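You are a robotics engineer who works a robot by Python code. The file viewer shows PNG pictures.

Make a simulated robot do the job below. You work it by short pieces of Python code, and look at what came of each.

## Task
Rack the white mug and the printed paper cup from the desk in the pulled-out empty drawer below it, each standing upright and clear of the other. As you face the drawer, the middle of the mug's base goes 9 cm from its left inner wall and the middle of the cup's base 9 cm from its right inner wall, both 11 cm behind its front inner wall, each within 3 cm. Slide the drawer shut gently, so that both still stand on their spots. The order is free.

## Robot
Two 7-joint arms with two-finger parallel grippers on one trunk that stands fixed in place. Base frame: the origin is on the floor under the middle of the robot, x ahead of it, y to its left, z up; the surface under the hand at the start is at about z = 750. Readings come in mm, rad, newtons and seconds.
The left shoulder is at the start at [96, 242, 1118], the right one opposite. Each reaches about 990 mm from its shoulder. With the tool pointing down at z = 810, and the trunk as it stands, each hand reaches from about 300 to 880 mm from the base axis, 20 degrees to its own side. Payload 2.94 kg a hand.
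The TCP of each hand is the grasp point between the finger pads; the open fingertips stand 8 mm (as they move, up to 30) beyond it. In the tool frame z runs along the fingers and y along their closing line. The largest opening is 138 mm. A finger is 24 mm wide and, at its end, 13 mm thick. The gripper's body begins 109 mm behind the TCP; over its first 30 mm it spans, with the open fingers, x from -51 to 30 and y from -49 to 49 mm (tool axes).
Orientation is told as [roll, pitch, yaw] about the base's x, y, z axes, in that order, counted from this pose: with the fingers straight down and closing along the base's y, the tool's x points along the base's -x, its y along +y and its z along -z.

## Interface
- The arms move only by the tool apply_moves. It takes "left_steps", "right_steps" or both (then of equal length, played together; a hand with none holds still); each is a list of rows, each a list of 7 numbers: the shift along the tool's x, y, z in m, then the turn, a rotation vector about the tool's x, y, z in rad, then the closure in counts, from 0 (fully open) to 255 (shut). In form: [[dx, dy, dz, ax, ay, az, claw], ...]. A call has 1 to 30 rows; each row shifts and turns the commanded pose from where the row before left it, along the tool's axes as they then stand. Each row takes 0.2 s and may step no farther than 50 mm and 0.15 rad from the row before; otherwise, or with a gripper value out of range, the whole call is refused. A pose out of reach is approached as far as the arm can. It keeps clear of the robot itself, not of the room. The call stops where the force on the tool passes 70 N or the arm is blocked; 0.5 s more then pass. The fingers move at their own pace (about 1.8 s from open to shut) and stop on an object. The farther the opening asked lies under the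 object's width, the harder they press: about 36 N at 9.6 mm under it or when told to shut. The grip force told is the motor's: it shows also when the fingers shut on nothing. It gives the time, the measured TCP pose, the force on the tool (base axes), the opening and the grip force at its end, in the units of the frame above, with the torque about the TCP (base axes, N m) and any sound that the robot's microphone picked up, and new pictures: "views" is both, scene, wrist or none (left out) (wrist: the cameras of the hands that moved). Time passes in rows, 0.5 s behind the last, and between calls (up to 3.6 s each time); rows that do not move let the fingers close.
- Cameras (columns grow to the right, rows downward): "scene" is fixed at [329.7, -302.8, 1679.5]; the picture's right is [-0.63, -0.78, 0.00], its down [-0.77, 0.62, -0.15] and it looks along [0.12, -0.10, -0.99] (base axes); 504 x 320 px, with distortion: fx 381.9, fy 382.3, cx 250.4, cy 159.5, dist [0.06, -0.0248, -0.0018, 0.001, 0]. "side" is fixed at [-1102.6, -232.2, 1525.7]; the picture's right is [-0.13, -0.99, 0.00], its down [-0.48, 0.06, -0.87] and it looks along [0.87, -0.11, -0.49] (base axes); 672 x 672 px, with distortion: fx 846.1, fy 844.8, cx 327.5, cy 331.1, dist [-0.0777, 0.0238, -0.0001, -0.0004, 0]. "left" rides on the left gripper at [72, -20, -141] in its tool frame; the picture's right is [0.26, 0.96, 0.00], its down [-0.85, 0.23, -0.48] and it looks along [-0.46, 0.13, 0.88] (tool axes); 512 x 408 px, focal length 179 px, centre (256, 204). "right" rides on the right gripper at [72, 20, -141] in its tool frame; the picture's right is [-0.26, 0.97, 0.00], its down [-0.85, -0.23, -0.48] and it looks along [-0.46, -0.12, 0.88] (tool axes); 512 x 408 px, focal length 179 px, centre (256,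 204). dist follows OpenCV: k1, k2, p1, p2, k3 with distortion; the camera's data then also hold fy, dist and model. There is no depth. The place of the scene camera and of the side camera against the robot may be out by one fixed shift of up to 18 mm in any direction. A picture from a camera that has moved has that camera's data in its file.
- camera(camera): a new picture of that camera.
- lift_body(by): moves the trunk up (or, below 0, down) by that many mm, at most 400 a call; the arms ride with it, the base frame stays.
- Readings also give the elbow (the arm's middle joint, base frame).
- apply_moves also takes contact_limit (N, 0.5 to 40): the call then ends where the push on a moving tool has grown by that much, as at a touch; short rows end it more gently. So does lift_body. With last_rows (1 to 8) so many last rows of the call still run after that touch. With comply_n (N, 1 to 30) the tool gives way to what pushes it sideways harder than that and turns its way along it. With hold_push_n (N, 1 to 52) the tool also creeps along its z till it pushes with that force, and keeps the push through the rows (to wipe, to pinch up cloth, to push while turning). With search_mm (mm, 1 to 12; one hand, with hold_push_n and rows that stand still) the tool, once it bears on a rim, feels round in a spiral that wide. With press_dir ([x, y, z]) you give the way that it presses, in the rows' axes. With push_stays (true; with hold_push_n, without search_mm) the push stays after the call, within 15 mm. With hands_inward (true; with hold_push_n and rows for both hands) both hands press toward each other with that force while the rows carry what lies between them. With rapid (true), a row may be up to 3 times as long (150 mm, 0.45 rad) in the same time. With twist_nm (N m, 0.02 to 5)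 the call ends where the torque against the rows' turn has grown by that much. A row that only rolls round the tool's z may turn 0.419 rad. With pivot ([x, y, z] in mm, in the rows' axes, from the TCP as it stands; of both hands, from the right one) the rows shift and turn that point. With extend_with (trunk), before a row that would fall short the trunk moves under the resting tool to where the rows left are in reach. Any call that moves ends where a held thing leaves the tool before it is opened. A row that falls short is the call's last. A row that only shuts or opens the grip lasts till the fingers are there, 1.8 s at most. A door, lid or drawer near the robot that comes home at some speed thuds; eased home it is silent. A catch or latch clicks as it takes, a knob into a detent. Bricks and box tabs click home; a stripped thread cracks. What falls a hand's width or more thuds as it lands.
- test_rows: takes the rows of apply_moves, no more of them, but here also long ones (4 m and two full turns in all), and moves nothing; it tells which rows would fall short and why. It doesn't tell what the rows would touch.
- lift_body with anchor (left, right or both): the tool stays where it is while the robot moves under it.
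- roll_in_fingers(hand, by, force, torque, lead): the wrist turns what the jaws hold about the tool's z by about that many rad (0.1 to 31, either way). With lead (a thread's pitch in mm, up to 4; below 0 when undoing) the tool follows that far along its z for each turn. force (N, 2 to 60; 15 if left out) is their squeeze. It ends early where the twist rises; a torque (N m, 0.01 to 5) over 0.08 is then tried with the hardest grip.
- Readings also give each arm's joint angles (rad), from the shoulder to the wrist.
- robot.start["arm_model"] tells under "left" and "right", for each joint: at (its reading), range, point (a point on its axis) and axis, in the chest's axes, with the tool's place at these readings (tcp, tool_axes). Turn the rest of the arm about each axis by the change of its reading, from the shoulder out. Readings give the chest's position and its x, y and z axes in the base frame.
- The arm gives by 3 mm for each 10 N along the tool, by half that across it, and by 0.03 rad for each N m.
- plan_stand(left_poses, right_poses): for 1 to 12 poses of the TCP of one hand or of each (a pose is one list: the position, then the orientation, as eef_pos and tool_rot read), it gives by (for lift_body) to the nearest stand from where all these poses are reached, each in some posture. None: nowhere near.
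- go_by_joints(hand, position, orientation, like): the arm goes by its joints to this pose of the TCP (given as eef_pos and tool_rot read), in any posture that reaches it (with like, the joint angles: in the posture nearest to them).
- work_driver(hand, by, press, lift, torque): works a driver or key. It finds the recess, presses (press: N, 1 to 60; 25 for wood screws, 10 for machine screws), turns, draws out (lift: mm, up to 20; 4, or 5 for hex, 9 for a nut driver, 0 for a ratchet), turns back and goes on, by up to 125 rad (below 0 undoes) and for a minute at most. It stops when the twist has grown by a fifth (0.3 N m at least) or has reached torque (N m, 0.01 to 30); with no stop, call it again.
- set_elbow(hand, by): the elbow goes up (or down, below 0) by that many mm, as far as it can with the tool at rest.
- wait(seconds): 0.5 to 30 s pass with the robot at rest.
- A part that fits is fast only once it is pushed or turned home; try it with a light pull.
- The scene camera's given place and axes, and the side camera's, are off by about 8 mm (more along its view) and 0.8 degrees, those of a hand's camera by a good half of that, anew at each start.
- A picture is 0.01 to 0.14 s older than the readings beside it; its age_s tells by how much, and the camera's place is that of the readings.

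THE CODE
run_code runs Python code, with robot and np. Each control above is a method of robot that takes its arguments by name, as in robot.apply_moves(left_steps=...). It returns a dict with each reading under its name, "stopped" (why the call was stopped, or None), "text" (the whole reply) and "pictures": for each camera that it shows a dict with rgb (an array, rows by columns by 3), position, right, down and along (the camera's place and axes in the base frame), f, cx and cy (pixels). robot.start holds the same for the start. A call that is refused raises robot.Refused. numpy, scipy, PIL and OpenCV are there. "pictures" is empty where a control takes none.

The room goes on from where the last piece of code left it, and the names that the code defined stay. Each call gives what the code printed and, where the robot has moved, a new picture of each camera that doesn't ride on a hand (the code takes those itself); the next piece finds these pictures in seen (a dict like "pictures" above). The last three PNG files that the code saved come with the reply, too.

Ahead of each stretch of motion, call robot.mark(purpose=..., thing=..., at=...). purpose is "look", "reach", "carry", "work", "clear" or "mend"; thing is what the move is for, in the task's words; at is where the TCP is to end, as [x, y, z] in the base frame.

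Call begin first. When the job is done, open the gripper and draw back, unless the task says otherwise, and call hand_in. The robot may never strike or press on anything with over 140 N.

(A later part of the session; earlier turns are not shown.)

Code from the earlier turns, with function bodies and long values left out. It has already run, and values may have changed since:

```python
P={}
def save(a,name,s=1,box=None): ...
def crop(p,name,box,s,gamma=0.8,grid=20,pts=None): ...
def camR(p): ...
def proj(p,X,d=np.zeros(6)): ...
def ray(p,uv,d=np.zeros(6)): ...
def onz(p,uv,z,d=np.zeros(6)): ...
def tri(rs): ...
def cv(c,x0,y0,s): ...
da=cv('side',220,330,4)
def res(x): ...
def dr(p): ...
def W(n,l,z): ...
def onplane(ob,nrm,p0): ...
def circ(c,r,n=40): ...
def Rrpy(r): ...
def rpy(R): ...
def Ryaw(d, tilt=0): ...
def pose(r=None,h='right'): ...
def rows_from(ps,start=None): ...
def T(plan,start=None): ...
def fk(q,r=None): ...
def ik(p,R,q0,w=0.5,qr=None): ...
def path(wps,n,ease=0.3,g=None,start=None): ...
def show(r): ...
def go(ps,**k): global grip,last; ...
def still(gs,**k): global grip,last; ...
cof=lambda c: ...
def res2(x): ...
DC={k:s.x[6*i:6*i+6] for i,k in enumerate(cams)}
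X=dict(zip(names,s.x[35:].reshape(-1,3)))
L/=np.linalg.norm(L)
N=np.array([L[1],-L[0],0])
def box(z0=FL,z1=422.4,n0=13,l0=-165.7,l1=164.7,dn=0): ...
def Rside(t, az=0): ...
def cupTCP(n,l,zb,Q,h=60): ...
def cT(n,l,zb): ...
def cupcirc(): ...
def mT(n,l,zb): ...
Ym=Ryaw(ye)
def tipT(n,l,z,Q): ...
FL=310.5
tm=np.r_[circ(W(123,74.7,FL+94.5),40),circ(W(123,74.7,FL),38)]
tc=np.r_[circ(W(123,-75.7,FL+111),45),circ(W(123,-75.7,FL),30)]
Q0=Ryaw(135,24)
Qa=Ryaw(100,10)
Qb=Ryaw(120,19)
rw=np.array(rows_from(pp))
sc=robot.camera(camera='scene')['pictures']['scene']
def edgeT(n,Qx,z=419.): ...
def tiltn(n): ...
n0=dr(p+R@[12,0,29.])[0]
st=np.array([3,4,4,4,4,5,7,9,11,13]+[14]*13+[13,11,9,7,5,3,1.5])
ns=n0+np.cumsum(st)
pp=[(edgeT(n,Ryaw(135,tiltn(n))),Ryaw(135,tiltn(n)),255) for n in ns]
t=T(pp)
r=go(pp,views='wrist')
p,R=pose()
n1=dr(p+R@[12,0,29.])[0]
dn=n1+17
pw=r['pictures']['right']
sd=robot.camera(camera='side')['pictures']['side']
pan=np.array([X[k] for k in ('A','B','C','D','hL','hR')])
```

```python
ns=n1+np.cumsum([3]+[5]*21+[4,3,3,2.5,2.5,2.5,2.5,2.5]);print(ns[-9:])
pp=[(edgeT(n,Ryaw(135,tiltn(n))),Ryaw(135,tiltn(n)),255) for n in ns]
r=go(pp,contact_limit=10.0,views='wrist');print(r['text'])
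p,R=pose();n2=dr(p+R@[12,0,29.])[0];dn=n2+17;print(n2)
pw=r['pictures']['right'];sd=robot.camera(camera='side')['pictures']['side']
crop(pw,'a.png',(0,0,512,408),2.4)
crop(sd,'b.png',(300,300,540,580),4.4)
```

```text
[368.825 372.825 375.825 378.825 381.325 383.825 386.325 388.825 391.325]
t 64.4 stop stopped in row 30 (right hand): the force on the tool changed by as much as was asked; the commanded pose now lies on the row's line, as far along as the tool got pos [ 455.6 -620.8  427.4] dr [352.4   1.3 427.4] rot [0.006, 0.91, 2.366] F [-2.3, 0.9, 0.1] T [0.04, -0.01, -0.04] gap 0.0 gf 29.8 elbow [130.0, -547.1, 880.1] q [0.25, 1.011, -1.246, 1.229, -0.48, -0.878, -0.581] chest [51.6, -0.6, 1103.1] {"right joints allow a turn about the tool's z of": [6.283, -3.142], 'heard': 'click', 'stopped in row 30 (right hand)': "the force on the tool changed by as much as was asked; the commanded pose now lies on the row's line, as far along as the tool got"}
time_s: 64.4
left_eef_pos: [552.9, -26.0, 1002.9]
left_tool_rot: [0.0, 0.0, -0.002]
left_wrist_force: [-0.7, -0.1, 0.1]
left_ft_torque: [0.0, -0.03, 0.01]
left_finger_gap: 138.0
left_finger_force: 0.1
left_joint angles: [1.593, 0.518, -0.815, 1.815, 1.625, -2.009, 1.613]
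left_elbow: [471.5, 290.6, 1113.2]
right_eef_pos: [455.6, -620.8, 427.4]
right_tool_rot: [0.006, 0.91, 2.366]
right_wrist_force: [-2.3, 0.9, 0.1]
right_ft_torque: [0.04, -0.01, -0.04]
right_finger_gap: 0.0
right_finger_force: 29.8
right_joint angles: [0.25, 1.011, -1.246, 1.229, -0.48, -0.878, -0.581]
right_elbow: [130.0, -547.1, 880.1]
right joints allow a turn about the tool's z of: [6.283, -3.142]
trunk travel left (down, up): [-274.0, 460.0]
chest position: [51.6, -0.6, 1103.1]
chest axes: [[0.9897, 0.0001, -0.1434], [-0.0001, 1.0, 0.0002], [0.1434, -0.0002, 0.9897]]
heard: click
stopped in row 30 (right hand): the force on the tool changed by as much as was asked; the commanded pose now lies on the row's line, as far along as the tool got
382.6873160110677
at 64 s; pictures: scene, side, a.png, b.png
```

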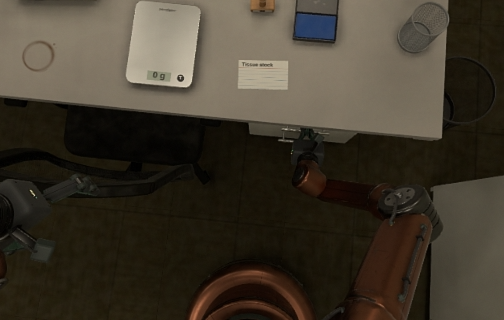

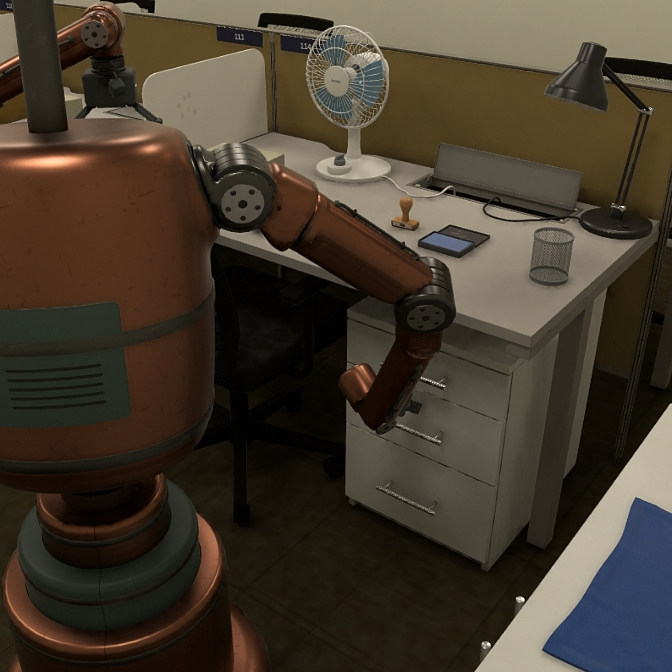

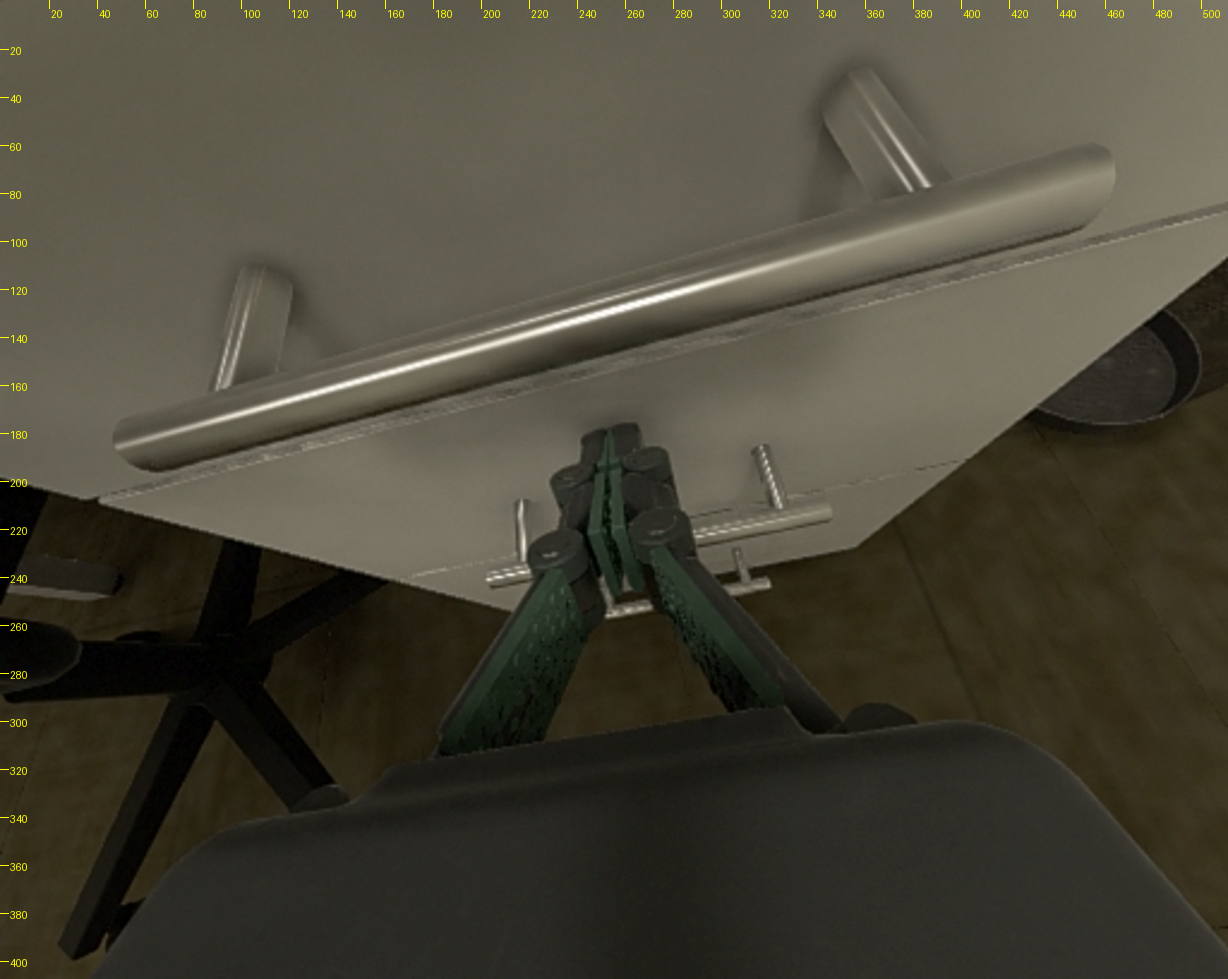

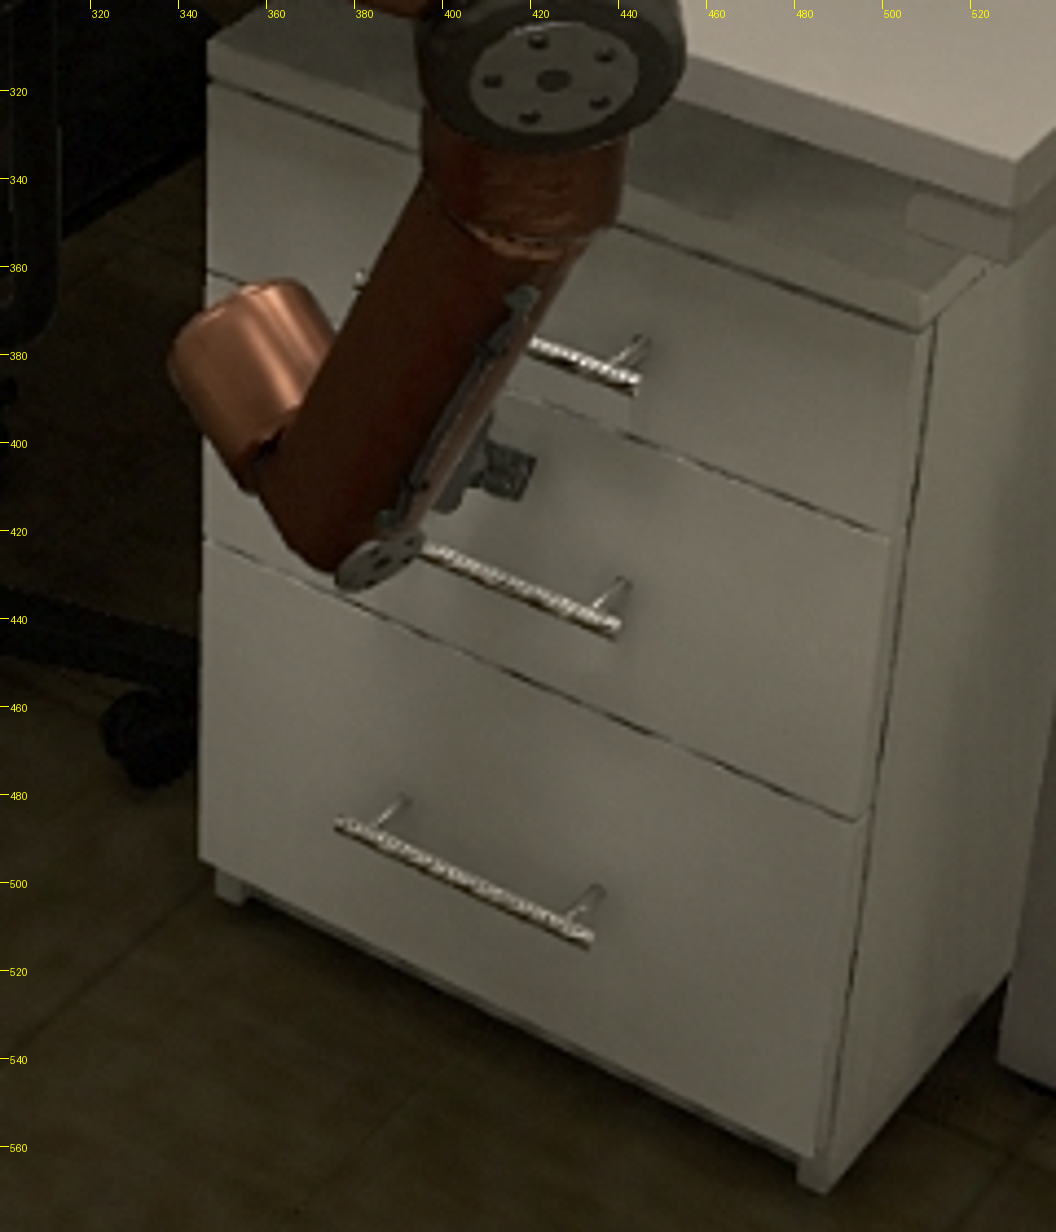

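```python
p,R=pose();e=p-170*N+[0,0,60]
robot.mark(purpose='clear',thing='drawer',at=e.tolist())
pp=path([(p-35*N+[0,0,8],R,200),(e,Ryaw(135,45),0)],11,ease=0.3)
gs=[255,230,200,170,140,110,80,50,20,0,0];pp=[(a,B,g) for (a,B,_),g in zip(pp,gs)]
r=go(pp,views='wrist')
pw=r['pictures']['right'];sd=robot.camera(camera='side')['pictures']['side'];sc=robot.camera(camera='scene')['pictures']['scene']
crop(pw,'a.png',(0,0,512,408),2.2)
crop(sd,'b.png',(300,300,540,580),4)
save(np.vstack([P['scene']['rgb'],sc['rgb']]),'c.png',2)
```

```text
t 67.2 stop None pos [ 336.6 -502.2  487.1] dr [184.4   0.9 487.1] rot [0.003, 0.785, 2.354] F [-0.5, -0.2, 0.2] T [0.0, 0.01, -0.02] gap 138.1 gf 0.1 elbow [73.2, -578.1, 918.1] q [0.066, 1.154, -1.262, 1.843, -0.429, -1.237, -0.686] chest [51.6, -0.7, 1103.0] {"right joints allow a turn about the tool's z of": [4.712, -2.967]}
at 67 s; pictures: scene, side, a.png, b.png, c.png
```

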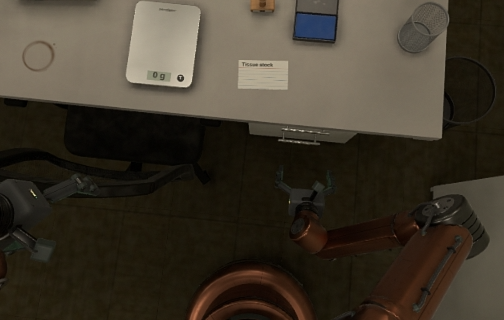

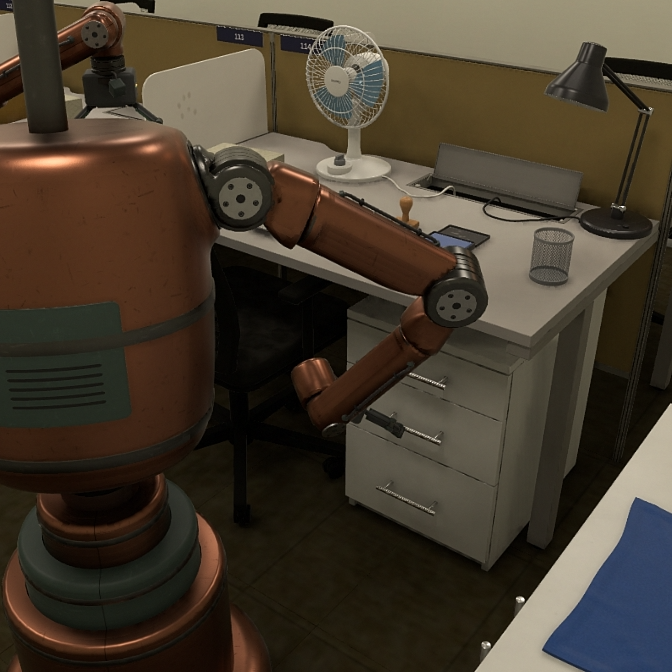

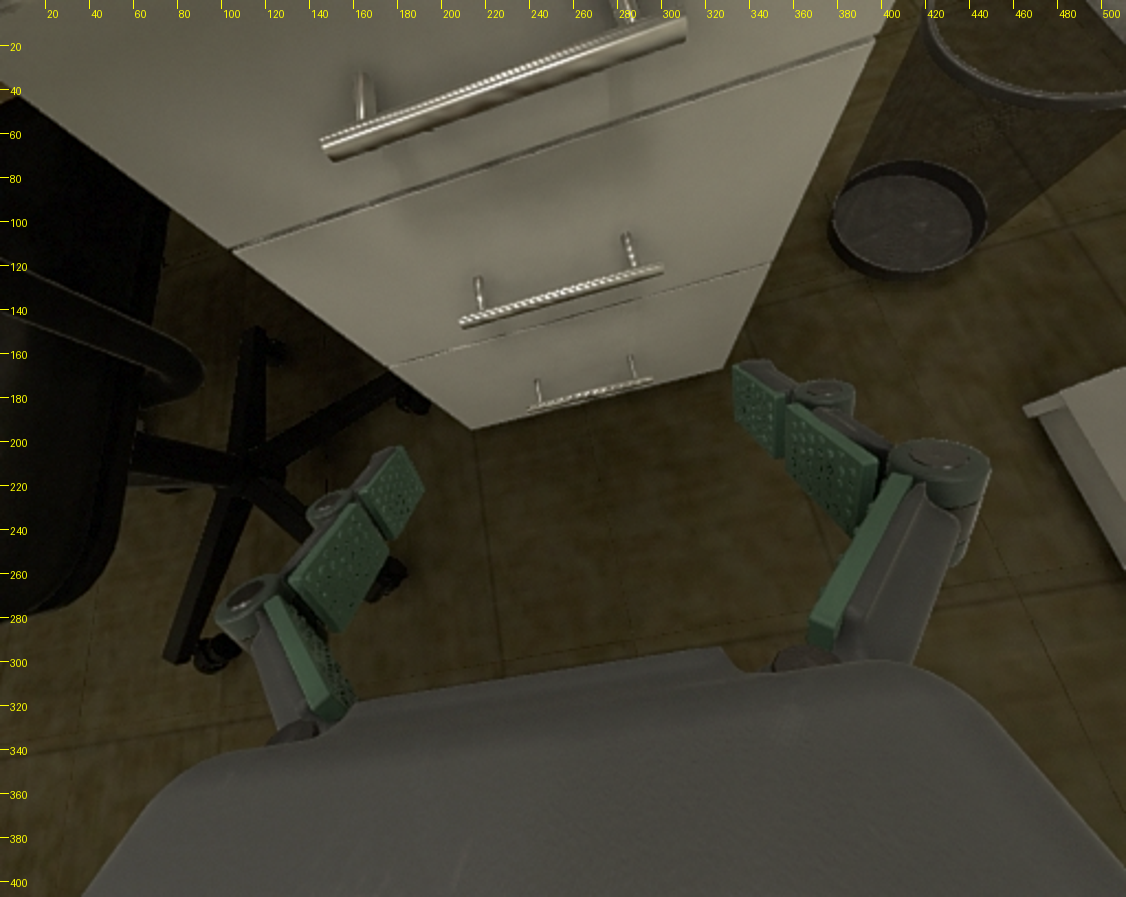

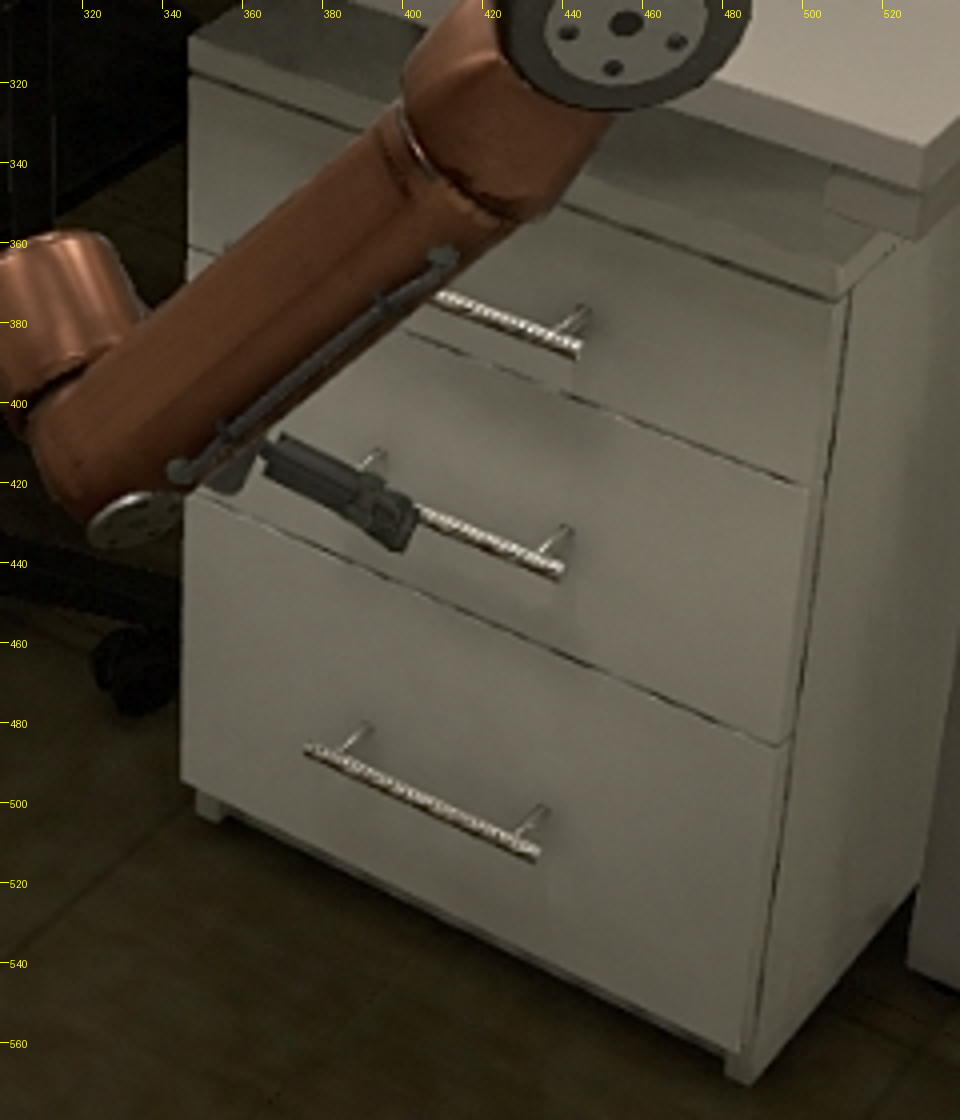

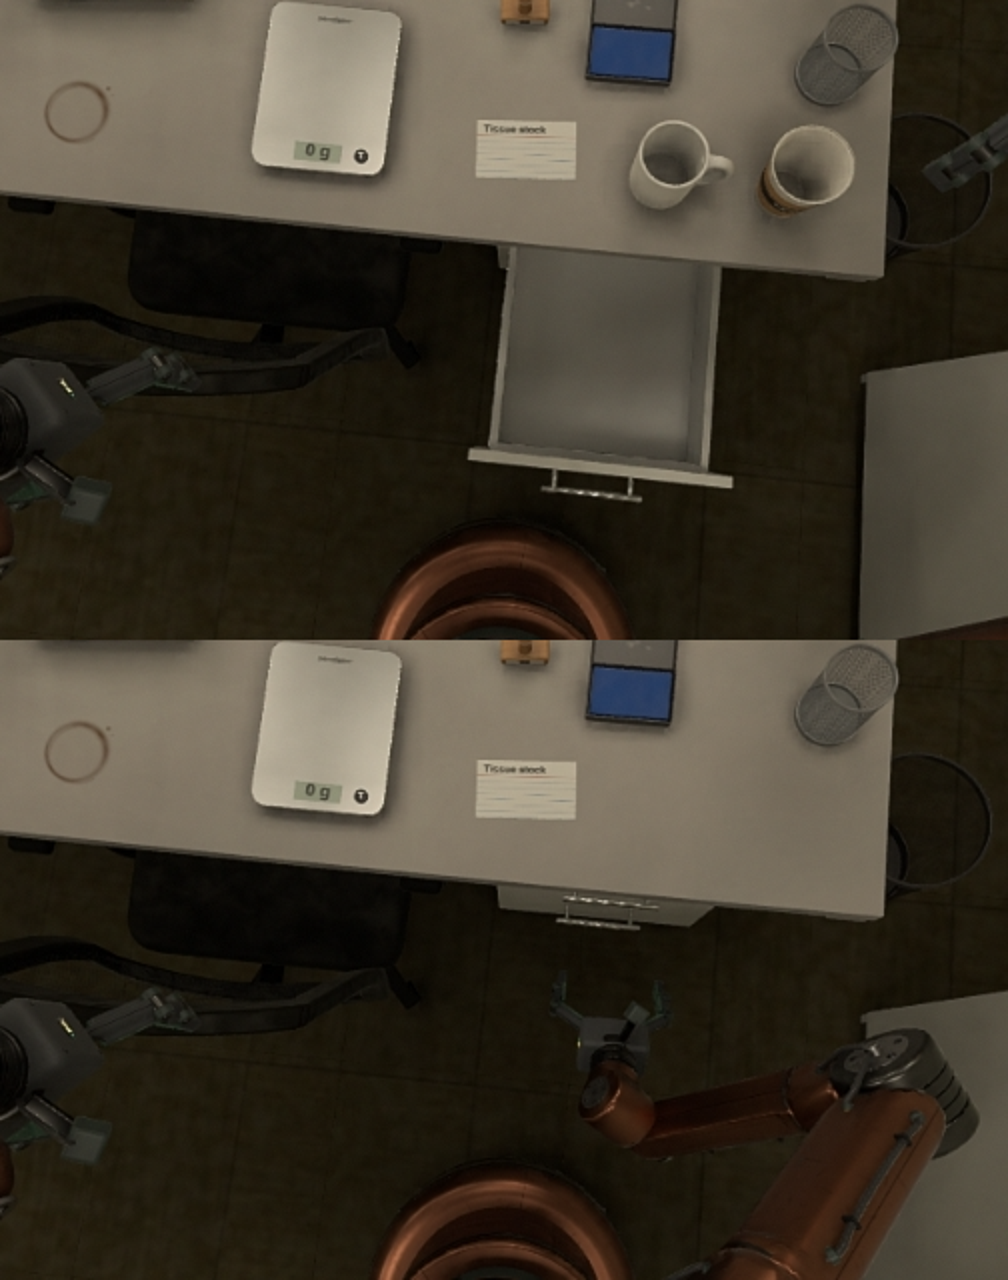

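Request:
hand_in()

```text
Handed in.
```

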